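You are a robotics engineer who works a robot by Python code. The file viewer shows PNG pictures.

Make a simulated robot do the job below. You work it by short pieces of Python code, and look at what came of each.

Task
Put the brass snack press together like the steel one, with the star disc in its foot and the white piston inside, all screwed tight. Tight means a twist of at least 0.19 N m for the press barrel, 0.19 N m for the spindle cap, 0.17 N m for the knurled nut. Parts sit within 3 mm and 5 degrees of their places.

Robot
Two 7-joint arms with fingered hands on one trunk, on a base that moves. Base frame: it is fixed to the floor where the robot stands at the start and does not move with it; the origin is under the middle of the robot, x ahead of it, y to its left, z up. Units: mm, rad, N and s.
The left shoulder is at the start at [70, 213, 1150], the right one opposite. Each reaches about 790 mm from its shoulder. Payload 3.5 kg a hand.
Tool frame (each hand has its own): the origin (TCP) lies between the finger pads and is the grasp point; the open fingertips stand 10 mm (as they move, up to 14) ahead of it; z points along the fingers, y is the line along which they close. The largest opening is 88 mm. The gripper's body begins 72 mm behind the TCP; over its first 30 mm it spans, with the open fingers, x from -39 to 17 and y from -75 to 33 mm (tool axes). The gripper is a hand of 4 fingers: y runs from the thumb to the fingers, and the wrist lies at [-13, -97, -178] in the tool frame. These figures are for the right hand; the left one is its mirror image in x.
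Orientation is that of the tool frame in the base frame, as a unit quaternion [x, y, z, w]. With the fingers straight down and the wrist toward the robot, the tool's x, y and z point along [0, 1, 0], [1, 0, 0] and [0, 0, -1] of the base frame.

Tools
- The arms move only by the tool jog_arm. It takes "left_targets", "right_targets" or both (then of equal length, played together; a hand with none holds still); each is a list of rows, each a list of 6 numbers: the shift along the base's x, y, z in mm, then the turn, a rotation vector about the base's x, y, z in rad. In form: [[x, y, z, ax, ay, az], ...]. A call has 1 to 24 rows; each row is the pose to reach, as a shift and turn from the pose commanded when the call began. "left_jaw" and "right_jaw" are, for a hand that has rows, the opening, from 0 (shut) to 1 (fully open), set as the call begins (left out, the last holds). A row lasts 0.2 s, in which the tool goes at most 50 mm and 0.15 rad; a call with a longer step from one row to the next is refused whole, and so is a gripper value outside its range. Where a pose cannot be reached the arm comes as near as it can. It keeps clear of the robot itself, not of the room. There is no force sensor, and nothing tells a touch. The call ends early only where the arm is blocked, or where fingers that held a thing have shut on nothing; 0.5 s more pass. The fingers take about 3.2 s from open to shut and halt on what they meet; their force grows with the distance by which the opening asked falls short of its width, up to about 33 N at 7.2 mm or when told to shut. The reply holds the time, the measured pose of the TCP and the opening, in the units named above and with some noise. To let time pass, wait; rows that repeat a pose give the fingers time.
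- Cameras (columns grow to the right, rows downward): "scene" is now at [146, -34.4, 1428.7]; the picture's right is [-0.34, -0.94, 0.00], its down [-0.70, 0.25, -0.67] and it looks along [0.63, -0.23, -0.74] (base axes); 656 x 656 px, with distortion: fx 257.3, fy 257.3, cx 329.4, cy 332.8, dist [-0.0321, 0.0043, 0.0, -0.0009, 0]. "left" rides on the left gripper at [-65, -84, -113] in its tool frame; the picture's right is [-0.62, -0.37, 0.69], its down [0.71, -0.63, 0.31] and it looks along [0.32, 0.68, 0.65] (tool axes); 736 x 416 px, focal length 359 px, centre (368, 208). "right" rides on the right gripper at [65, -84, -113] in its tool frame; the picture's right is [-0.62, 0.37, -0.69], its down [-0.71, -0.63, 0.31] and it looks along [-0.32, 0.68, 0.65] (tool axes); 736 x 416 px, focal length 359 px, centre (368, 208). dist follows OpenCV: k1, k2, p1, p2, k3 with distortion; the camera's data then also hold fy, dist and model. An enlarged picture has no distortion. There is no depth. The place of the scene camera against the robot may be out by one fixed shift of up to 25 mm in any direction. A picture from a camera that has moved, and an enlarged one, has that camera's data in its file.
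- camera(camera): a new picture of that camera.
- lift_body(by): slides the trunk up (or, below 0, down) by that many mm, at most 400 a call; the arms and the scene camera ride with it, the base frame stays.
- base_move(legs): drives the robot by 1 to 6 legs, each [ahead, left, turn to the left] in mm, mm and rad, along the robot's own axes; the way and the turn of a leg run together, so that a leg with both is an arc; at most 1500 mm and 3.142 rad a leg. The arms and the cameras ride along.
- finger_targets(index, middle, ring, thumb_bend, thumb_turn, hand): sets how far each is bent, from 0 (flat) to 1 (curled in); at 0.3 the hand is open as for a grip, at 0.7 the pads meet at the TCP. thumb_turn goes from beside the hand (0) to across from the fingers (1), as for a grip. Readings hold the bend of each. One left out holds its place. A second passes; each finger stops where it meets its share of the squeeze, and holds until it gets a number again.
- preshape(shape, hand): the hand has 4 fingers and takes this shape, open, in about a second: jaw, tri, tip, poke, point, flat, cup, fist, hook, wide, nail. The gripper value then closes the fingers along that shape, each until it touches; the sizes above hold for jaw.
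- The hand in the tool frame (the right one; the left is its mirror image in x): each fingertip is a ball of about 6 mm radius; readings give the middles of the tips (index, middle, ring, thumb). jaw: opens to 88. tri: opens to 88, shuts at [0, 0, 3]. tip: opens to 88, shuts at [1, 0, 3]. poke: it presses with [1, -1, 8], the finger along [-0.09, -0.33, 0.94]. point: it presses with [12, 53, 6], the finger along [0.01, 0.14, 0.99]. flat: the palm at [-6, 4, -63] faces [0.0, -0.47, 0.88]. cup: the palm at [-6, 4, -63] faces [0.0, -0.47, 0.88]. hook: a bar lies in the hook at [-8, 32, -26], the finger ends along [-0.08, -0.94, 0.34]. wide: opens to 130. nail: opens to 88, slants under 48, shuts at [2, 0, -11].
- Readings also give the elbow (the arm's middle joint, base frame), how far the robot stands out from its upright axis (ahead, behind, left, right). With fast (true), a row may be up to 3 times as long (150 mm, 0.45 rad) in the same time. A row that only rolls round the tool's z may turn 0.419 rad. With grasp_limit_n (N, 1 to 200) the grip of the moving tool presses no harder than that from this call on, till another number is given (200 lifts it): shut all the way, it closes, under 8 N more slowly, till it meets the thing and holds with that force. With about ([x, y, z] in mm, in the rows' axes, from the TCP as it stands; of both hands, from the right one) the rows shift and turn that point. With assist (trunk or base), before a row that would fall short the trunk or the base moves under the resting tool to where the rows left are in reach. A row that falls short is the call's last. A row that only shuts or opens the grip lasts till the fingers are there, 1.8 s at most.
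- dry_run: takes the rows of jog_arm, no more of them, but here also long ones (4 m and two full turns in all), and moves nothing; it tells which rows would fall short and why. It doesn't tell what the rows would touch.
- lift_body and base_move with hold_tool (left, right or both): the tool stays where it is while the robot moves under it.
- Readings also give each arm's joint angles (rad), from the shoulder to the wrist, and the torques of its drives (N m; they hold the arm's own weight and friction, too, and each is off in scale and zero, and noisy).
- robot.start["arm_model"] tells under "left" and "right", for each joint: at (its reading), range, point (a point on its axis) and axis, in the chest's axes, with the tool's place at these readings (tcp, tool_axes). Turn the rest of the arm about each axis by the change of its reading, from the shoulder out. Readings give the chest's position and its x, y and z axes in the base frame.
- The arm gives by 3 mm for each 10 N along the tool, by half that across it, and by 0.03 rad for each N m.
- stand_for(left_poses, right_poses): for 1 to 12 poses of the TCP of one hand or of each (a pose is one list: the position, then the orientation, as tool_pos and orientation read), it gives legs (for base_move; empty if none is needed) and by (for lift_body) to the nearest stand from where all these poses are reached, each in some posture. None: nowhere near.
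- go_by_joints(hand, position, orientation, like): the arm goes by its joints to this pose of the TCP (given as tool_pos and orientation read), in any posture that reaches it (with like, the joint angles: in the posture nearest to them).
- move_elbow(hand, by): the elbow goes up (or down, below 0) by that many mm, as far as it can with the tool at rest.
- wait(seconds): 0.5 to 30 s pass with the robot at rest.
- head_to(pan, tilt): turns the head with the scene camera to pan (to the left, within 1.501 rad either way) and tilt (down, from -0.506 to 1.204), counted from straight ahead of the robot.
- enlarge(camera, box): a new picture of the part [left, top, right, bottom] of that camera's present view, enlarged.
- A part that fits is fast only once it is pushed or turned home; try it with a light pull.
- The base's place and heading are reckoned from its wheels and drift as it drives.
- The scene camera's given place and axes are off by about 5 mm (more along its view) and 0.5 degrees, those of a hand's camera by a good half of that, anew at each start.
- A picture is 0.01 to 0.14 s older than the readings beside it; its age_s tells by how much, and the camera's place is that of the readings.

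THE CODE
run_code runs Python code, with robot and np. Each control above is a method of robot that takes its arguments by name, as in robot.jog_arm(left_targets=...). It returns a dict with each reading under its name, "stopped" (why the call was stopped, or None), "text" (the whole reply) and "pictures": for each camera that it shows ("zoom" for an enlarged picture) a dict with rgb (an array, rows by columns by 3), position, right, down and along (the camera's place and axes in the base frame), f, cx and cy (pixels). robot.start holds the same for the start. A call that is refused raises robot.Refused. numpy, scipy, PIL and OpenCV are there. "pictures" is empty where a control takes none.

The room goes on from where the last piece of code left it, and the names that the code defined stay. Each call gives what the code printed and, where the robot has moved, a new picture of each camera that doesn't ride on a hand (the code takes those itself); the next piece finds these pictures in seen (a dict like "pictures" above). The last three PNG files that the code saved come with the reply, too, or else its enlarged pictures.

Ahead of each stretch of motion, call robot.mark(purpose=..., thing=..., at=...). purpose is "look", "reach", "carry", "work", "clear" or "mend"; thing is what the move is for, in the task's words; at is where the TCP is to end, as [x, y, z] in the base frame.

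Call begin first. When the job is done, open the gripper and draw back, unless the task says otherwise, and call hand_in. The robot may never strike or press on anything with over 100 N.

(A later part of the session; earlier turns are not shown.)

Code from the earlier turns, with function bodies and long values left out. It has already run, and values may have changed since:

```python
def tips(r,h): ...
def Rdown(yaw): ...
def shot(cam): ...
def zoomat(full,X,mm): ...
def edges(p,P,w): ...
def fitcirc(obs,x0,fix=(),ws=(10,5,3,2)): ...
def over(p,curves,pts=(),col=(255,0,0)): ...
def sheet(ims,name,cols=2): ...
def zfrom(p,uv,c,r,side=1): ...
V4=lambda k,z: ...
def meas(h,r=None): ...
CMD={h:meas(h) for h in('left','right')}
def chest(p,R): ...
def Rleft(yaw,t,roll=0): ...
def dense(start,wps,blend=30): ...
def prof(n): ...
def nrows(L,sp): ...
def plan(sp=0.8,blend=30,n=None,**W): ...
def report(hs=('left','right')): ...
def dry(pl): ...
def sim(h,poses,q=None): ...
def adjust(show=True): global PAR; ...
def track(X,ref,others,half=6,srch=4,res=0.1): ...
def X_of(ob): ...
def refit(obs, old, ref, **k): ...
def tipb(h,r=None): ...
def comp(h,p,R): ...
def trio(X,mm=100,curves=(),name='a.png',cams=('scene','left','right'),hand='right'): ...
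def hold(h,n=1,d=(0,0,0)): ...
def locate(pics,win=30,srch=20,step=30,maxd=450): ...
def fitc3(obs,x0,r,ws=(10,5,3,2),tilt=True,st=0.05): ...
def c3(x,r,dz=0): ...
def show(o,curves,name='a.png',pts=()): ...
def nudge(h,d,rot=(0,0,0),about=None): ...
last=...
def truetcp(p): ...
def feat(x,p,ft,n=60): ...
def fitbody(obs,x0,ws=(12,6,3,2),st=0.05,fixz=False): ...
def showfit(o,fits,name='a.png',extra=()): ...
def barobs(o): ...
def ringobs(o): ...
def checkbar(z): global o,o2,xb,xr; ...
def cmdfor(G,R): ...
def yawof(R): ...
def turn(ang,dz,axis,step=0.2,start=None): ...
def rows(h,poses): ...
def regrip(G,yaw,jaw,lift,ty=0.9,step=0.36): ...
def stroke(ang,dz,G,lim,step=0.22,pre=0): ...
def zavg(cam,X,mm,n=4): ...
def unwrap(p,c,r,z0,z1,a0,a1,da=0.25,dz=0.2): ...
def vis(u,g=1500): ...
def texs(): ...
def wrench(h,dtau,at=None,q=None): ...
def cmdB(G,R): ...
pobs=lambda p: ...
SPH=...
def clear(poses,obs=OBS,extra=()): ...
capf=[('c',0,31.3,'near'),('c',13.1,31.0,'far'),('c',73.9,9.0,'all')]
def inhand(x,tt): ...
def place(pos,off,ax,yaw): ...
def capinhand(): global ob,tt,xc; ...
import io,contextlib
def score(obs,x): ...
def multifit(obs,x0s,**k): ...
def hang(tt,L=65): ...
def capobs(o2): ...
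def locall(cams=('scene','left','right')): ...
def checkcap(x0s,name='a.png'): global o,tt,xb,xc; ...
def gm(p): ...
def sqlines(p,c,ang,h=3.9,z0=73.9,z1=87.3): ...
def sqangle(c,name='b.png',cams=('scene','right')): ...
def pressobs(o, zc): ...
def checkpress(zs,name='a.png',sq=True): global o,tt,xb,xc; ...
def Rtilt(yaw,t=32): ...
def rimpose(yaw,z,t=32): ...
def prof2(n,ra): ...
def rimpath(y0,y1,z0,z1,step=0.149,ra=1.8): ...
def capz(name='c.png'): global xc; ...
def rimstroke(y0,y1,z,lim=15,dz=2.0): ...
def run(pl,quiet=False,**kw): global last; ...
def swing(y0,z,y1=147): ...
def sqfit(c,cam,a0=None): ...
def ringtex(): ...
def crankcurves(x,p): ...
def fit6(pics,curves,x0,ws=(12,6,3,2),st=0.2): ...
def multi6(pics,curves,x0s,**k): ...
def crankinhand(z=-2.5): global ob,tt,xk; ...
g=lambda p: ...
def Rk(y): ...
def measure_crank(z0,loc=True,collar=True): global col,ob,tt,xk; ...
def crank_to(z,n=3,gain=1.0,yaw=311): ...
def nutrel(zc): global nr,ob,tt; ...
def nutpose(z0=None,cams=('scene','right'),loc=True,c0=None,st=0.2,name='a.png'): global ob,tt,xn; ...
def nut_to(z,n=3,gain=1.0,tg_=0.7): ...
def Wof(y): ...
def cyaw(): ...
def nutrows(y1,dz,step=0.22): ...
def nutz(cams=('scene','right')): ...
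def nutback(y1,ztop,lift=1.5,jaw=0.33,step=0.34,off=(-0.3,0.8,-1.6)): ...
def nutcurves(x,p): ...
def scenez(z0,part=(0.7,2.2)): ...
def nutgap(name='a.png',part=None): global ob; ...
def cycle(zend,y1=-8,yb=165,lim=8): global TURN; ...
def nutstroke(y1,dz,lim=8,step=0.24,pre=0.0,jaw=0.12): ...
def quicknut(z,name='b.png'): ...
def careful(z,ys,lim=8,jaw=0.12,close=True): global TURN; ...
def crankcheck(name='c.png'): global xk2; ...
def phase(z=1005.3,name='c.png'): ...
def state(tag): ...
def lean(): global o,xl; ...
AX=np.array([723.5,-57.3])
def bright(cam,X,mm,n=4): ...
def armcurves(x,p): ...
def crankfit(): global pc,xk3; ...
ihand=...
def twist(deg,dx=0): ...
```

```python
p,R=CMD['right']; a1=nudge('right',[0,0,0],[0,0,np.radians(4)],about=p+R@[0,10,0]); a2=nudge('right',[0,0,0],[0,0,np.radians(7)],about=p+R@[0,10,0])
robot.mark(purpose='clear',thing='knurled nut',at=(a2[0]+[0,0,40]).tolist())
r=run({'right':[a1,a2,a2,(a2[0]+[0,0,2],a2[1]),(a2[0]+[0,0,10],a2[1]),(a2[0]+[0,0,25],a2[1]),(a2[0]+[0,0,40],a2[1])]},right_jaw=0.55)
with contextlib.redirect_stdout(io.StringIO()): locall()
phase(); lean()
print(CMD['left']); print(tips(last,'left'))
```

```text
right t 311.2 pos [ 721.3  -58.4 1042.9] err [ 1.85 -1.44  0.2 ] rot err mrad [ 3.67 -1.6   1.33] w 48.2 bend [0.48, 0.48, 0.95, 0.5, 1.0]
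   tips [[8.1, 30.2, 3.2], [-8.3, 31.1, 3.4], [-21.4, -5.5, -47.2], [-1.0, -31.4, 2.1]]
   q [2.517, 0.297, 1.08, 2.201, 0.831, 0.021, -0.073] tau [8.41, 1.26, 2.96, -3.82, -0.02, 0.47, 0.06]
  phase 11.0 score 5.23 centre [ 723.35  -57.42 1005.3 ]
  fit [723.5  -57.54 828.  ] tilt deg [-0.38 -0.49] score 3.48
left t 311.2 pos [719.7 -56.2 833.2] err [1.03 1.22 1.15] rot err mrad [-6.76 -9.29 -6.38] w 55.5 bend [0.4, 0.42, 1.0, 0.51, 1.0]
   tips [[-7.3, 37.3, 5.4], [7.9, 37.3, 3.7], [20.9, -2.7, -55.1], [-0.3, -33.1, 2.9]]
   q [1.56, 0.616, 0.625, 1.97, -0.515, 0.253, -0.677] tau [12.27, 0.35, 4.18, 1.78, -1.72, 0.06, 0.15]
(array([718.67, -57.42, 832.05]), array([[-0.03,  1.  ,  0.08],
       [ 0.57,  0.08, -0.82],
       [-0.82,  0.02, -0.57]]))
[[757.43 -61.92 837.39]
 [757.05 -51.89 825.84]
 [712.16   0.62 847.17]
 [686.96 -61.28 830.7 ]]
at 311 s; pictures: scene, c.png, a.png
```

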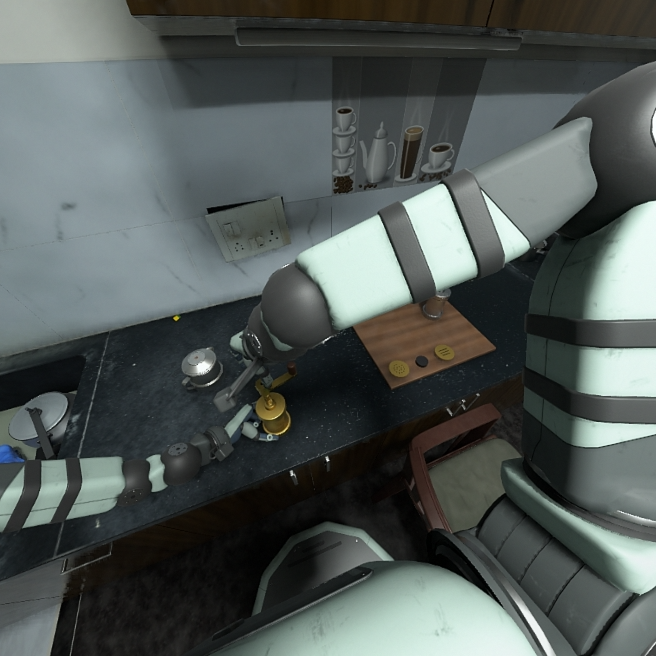

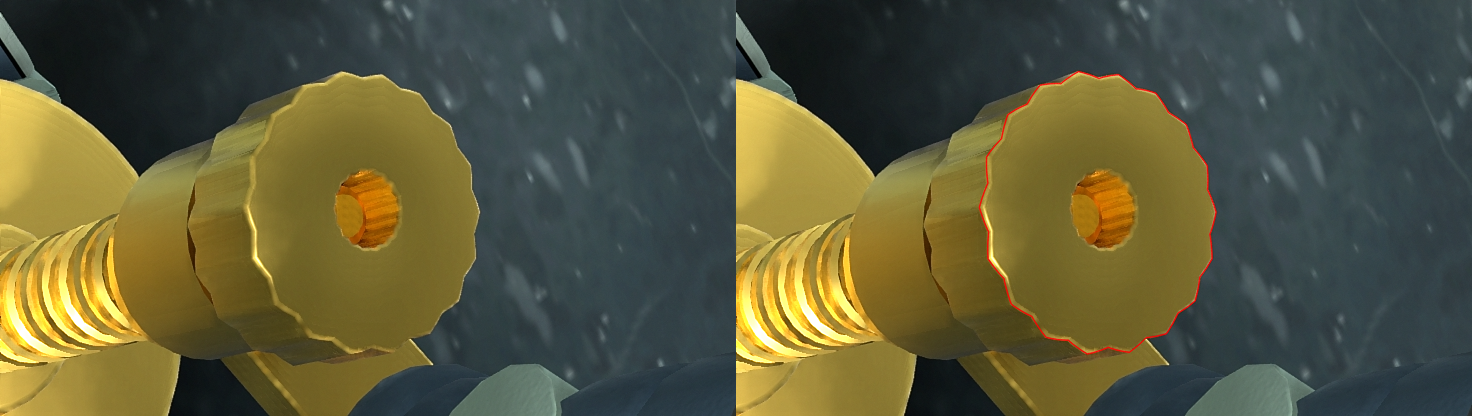

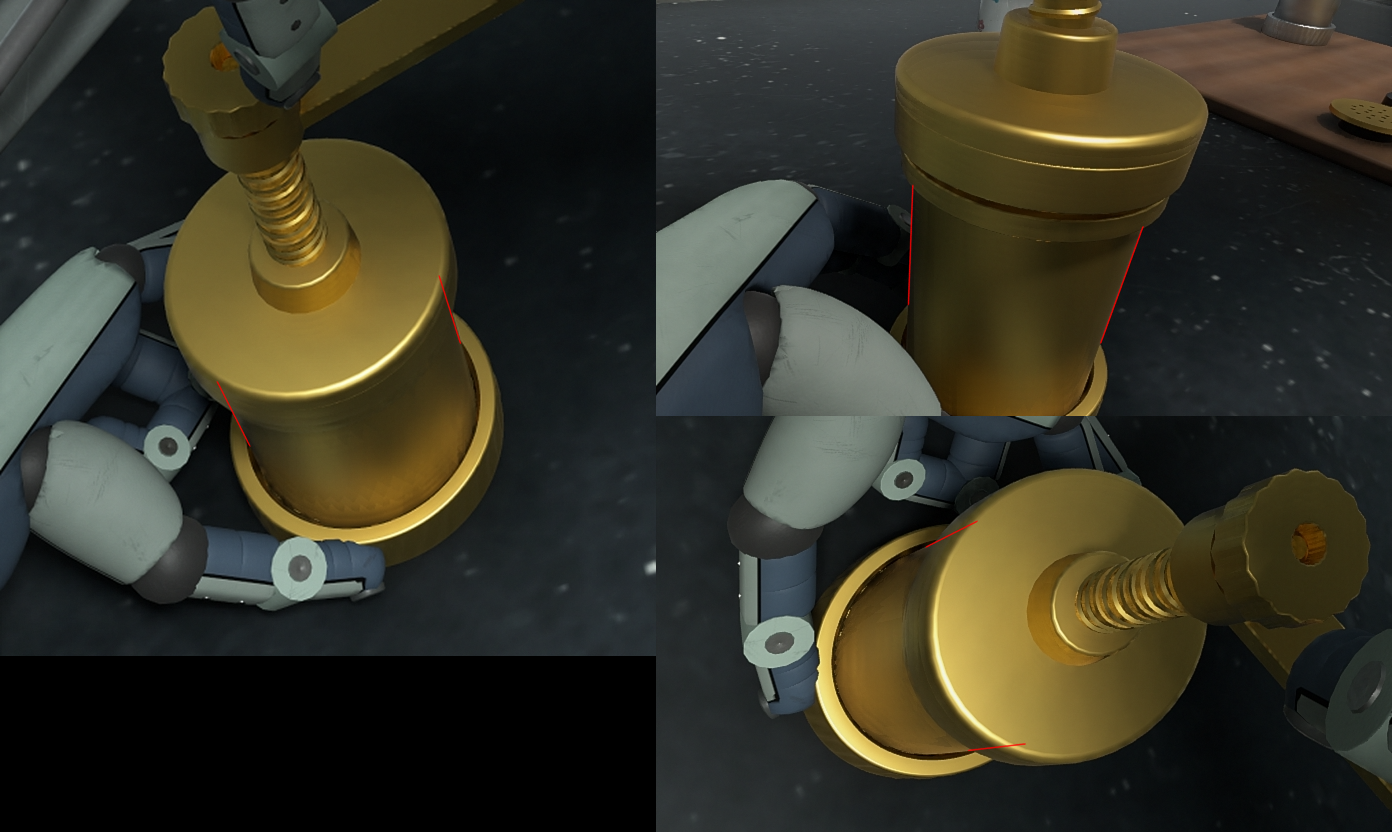

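```python
pl_,Rl=CMD['left']; pr_,Rr=CMD['right']
L=plan(0.5,30,left=[(pl_+[1,55,14],Rl),(pl_+[-20,130,100],Rl)])['left']
L=[(pl_,Rl)]*5+L
Rt=plan(0.8,30,n=len(L),right=[(pr_+[10,-15,22],Rr),(np.array([830,-330,1075.]),Rdown(np.radians(5)))])['right']
pl={'left':L,'right':Rt}; print(len(L),clear(Rt))
mir=[((-s[0],s[1],s[2]),r_) for s,r_ in SPH]+[((0,55,0),14)]
print('kettle',min(np.hypot(*((p+R@np.array(s))[:2]-np.array([865,155])))-50-r_ for p,R in L for s,r_ in mir))
if 'every row is in reach' in dry(pl)['text']:
    robot.mark(purpose='clear',thing='brass snack press',at=L[-1][0].tolist())
    r=run(pl,left_jaw=0.97,right_jaw=0.9)
    with contextlib.redirect_stdout(io.StringIO()): locall(('scene','left'))
    fs=shot('scene'); fl=shot('left')
    sheet([zoomat(fs,np.r_[AX+[5,-10],925],230),zoomat(fs,[1080,-535,935],260)],'a.png'); sheet([fl,shot('right')],'b.png',cols=1)
```

```text
15 {'steel': 289, 'steelsp': 277, 'bottle': 212, 'jar': 313, 'kettle': 201, 'steelknob': 297, 'press': 113, 'spindle': 30, 'knob': 36}
kettle 72.02954305838901
every row is in reach
left fingertips at the last pose, as now bent (base frame): [[738.0, 68.0, 938.0], [736.0, 77.0, 926.0], [691.0, 129.0, 948.0], [667.0, 68.0, 931.0]]
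right fingertips at the last pose, as now bent (base frame): [[860.0, -321.0, 1073.0], [862.0, -337.0, 1073.0], [827.0, -353.0, 1123.0], [800.0, -334.0, 1073.0]]
left t 314.6 pos [699.1  73.7 932.9] err [0.43 1.12 0.85] rot err mrad [-3.81 -5.9  -0.07] w 80.8 bend [0.32, 0.31, 0.95, 0.33, 0.97]
   tips [[-6.7, 47.8, 1.8], [7.1, 48.9, 3.0], [21.6, -6.2, -47.5], [-1.6, -49.2, 1.4]]
   q [2.094, 1.025, 0.396, 2.08, -0.281, -0.147, -0.588] tau [10.63, -4.64, 4.37, 0.26, -1.58, -0.1, 0.07]
right t 314.6 pos [ 832.3 -331.  1075.8] err [ 2.3 -1.   0.8] rot err mrad [2.83 0.12 4.67] w 77.5 bend [0.34, 0.34, 0.95, 0.36, 0.98]
   tips [[7.9, 45.8, 2.7], [-8.1, 46.3, 2.2], [-21.4, -5.5, -47.2], [-0.2, -45.6, 2.1]]
   q [2.831, 0.991, 0.74, 2.244, 1.274, -0.023, -0.253] tau [6.25, -6.7, 3.84, -3.49, -0.22, 0.47, -0.02]
at 315 s; pictures: scene, a.png, b.png
```

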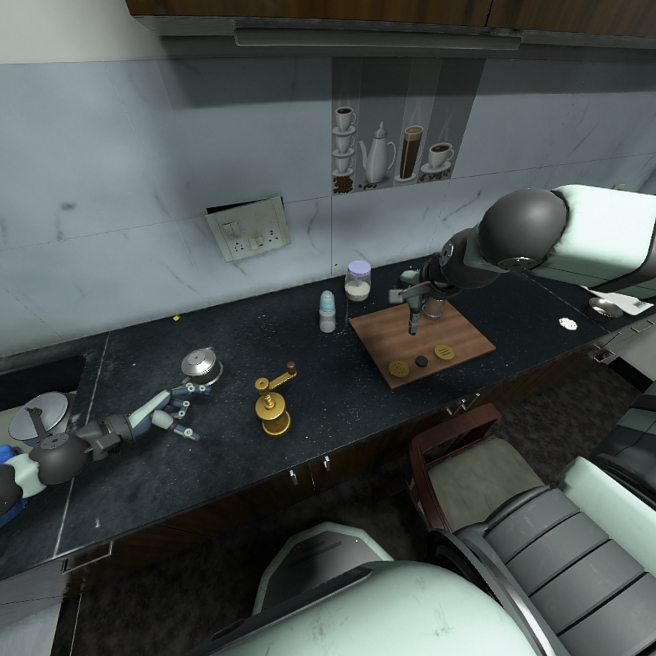

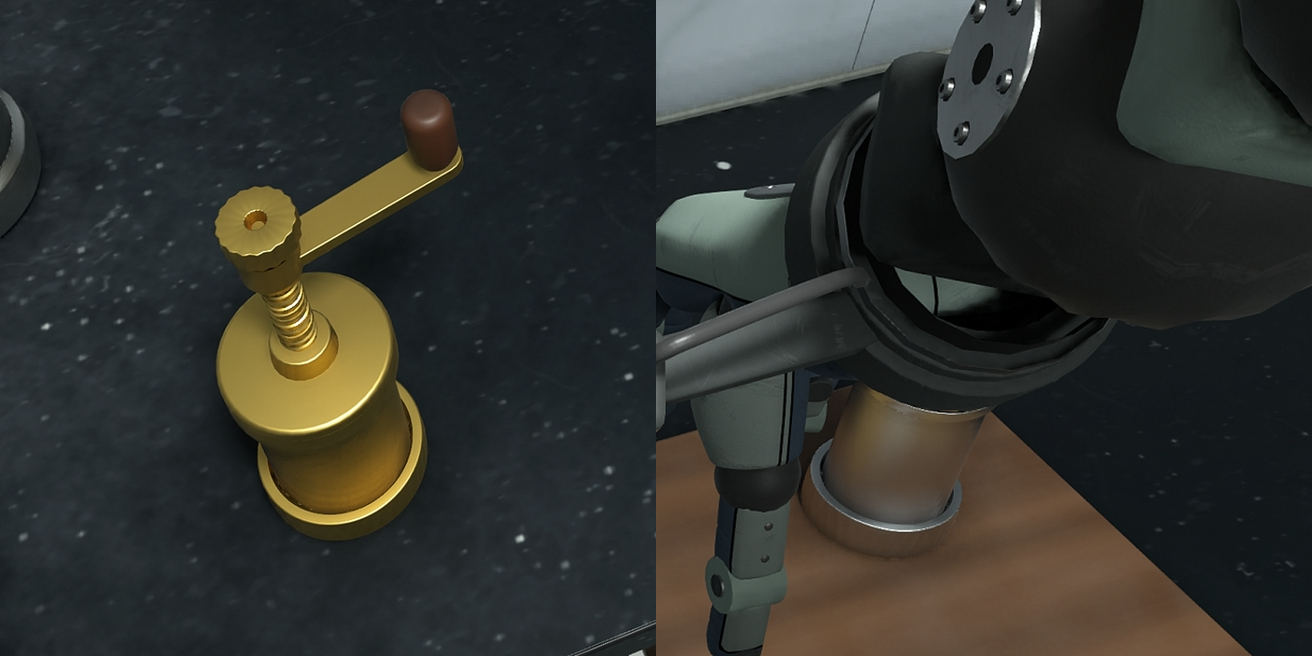

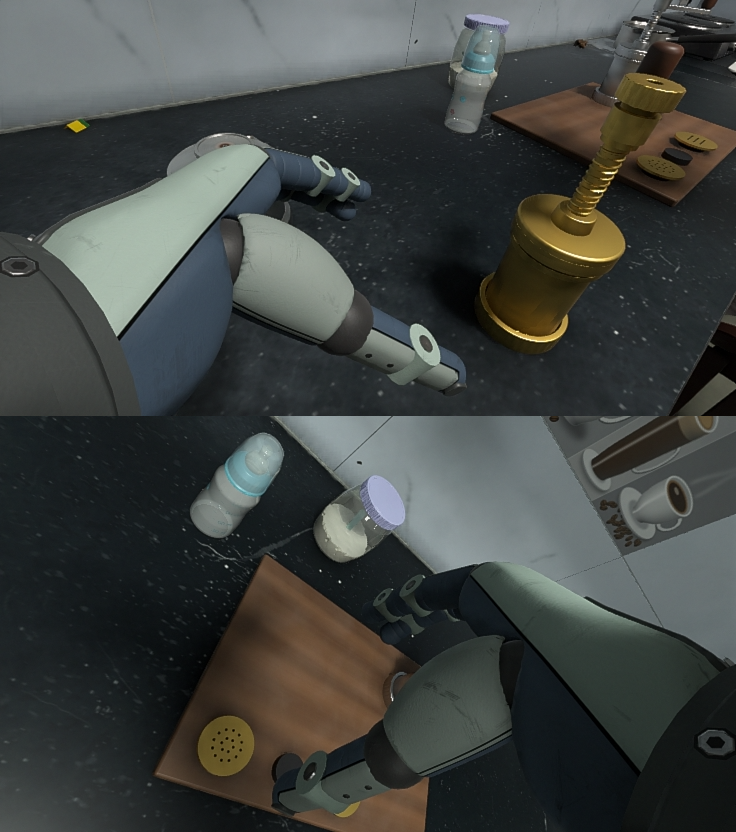

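```python
p1=zoomat(fl,np.r_[AX,990],65); p2=zoomat(fl,[1085,-524,985],120); p3=zoomat(fl,np.r_[AX,870],130); p4=zoomat(fl,[1085,-524,882],130)
ps=zoomat(fs,np.r_[AX,998],50)
h=fitcirc([(ps,'all'),(p1,'all')],np.r_[AX,1005.1,3.55],fix=(3,),ws=(14,8,3,2)); print('nut hole',h)
pS=zoomat(fs,np.r_[AX,885],150)
co=[(q,f) for q in(p3,pS) for f in capf]; xc=multifit(co,[np.r_[AX,z] for z in(903,904)],ws=(8,4,2),st=0.02)
bo=[(q,('s',25,62,26.95,s)) for q in(p3,) for s in(1,-1)]+[(q,('c',8.7,28.65,'near')) for q in(pS,)]; xb=fitbody(bo,np.r_[AX,827.9],ws=(8,4,2),st=0.02,fixz=True)
sheet([p1,p2,p3,p4],'a.png')
```

```text
nut hole (array([ 723.3 ,  -57.43, 1005.09,    3.55]), 0.56, 180)
  fit [723.35 -57.32 903.53] tilt deg [-0.14 -1.17] score 2.63
  fit [723.7  -57.48 827.9 ] tilt deg [-0.78 -0.87] med 0.2
at 315 s; pictures: a.png
```

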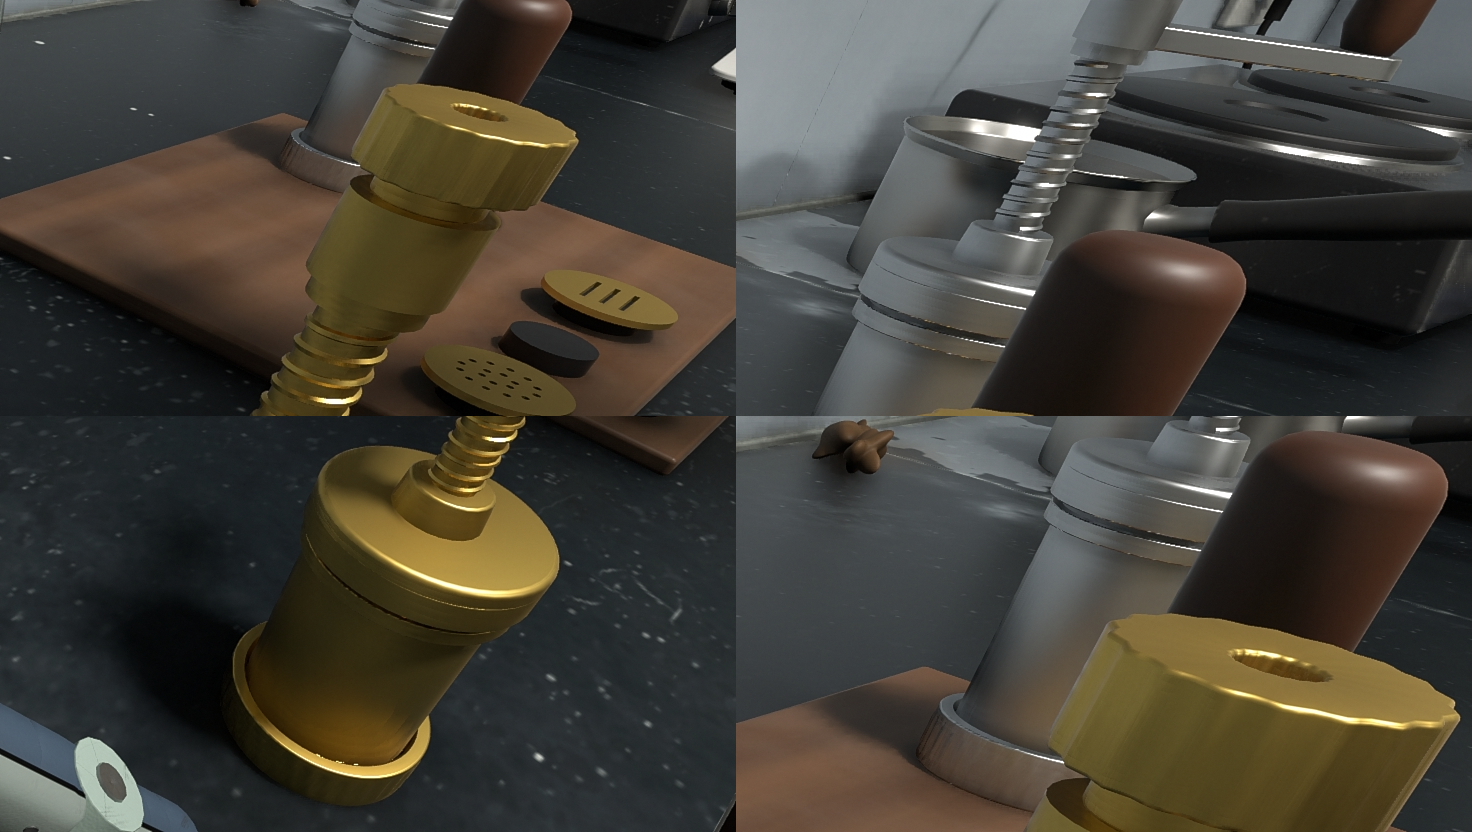

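Request:
hand_in()

```text
Handed in.
```

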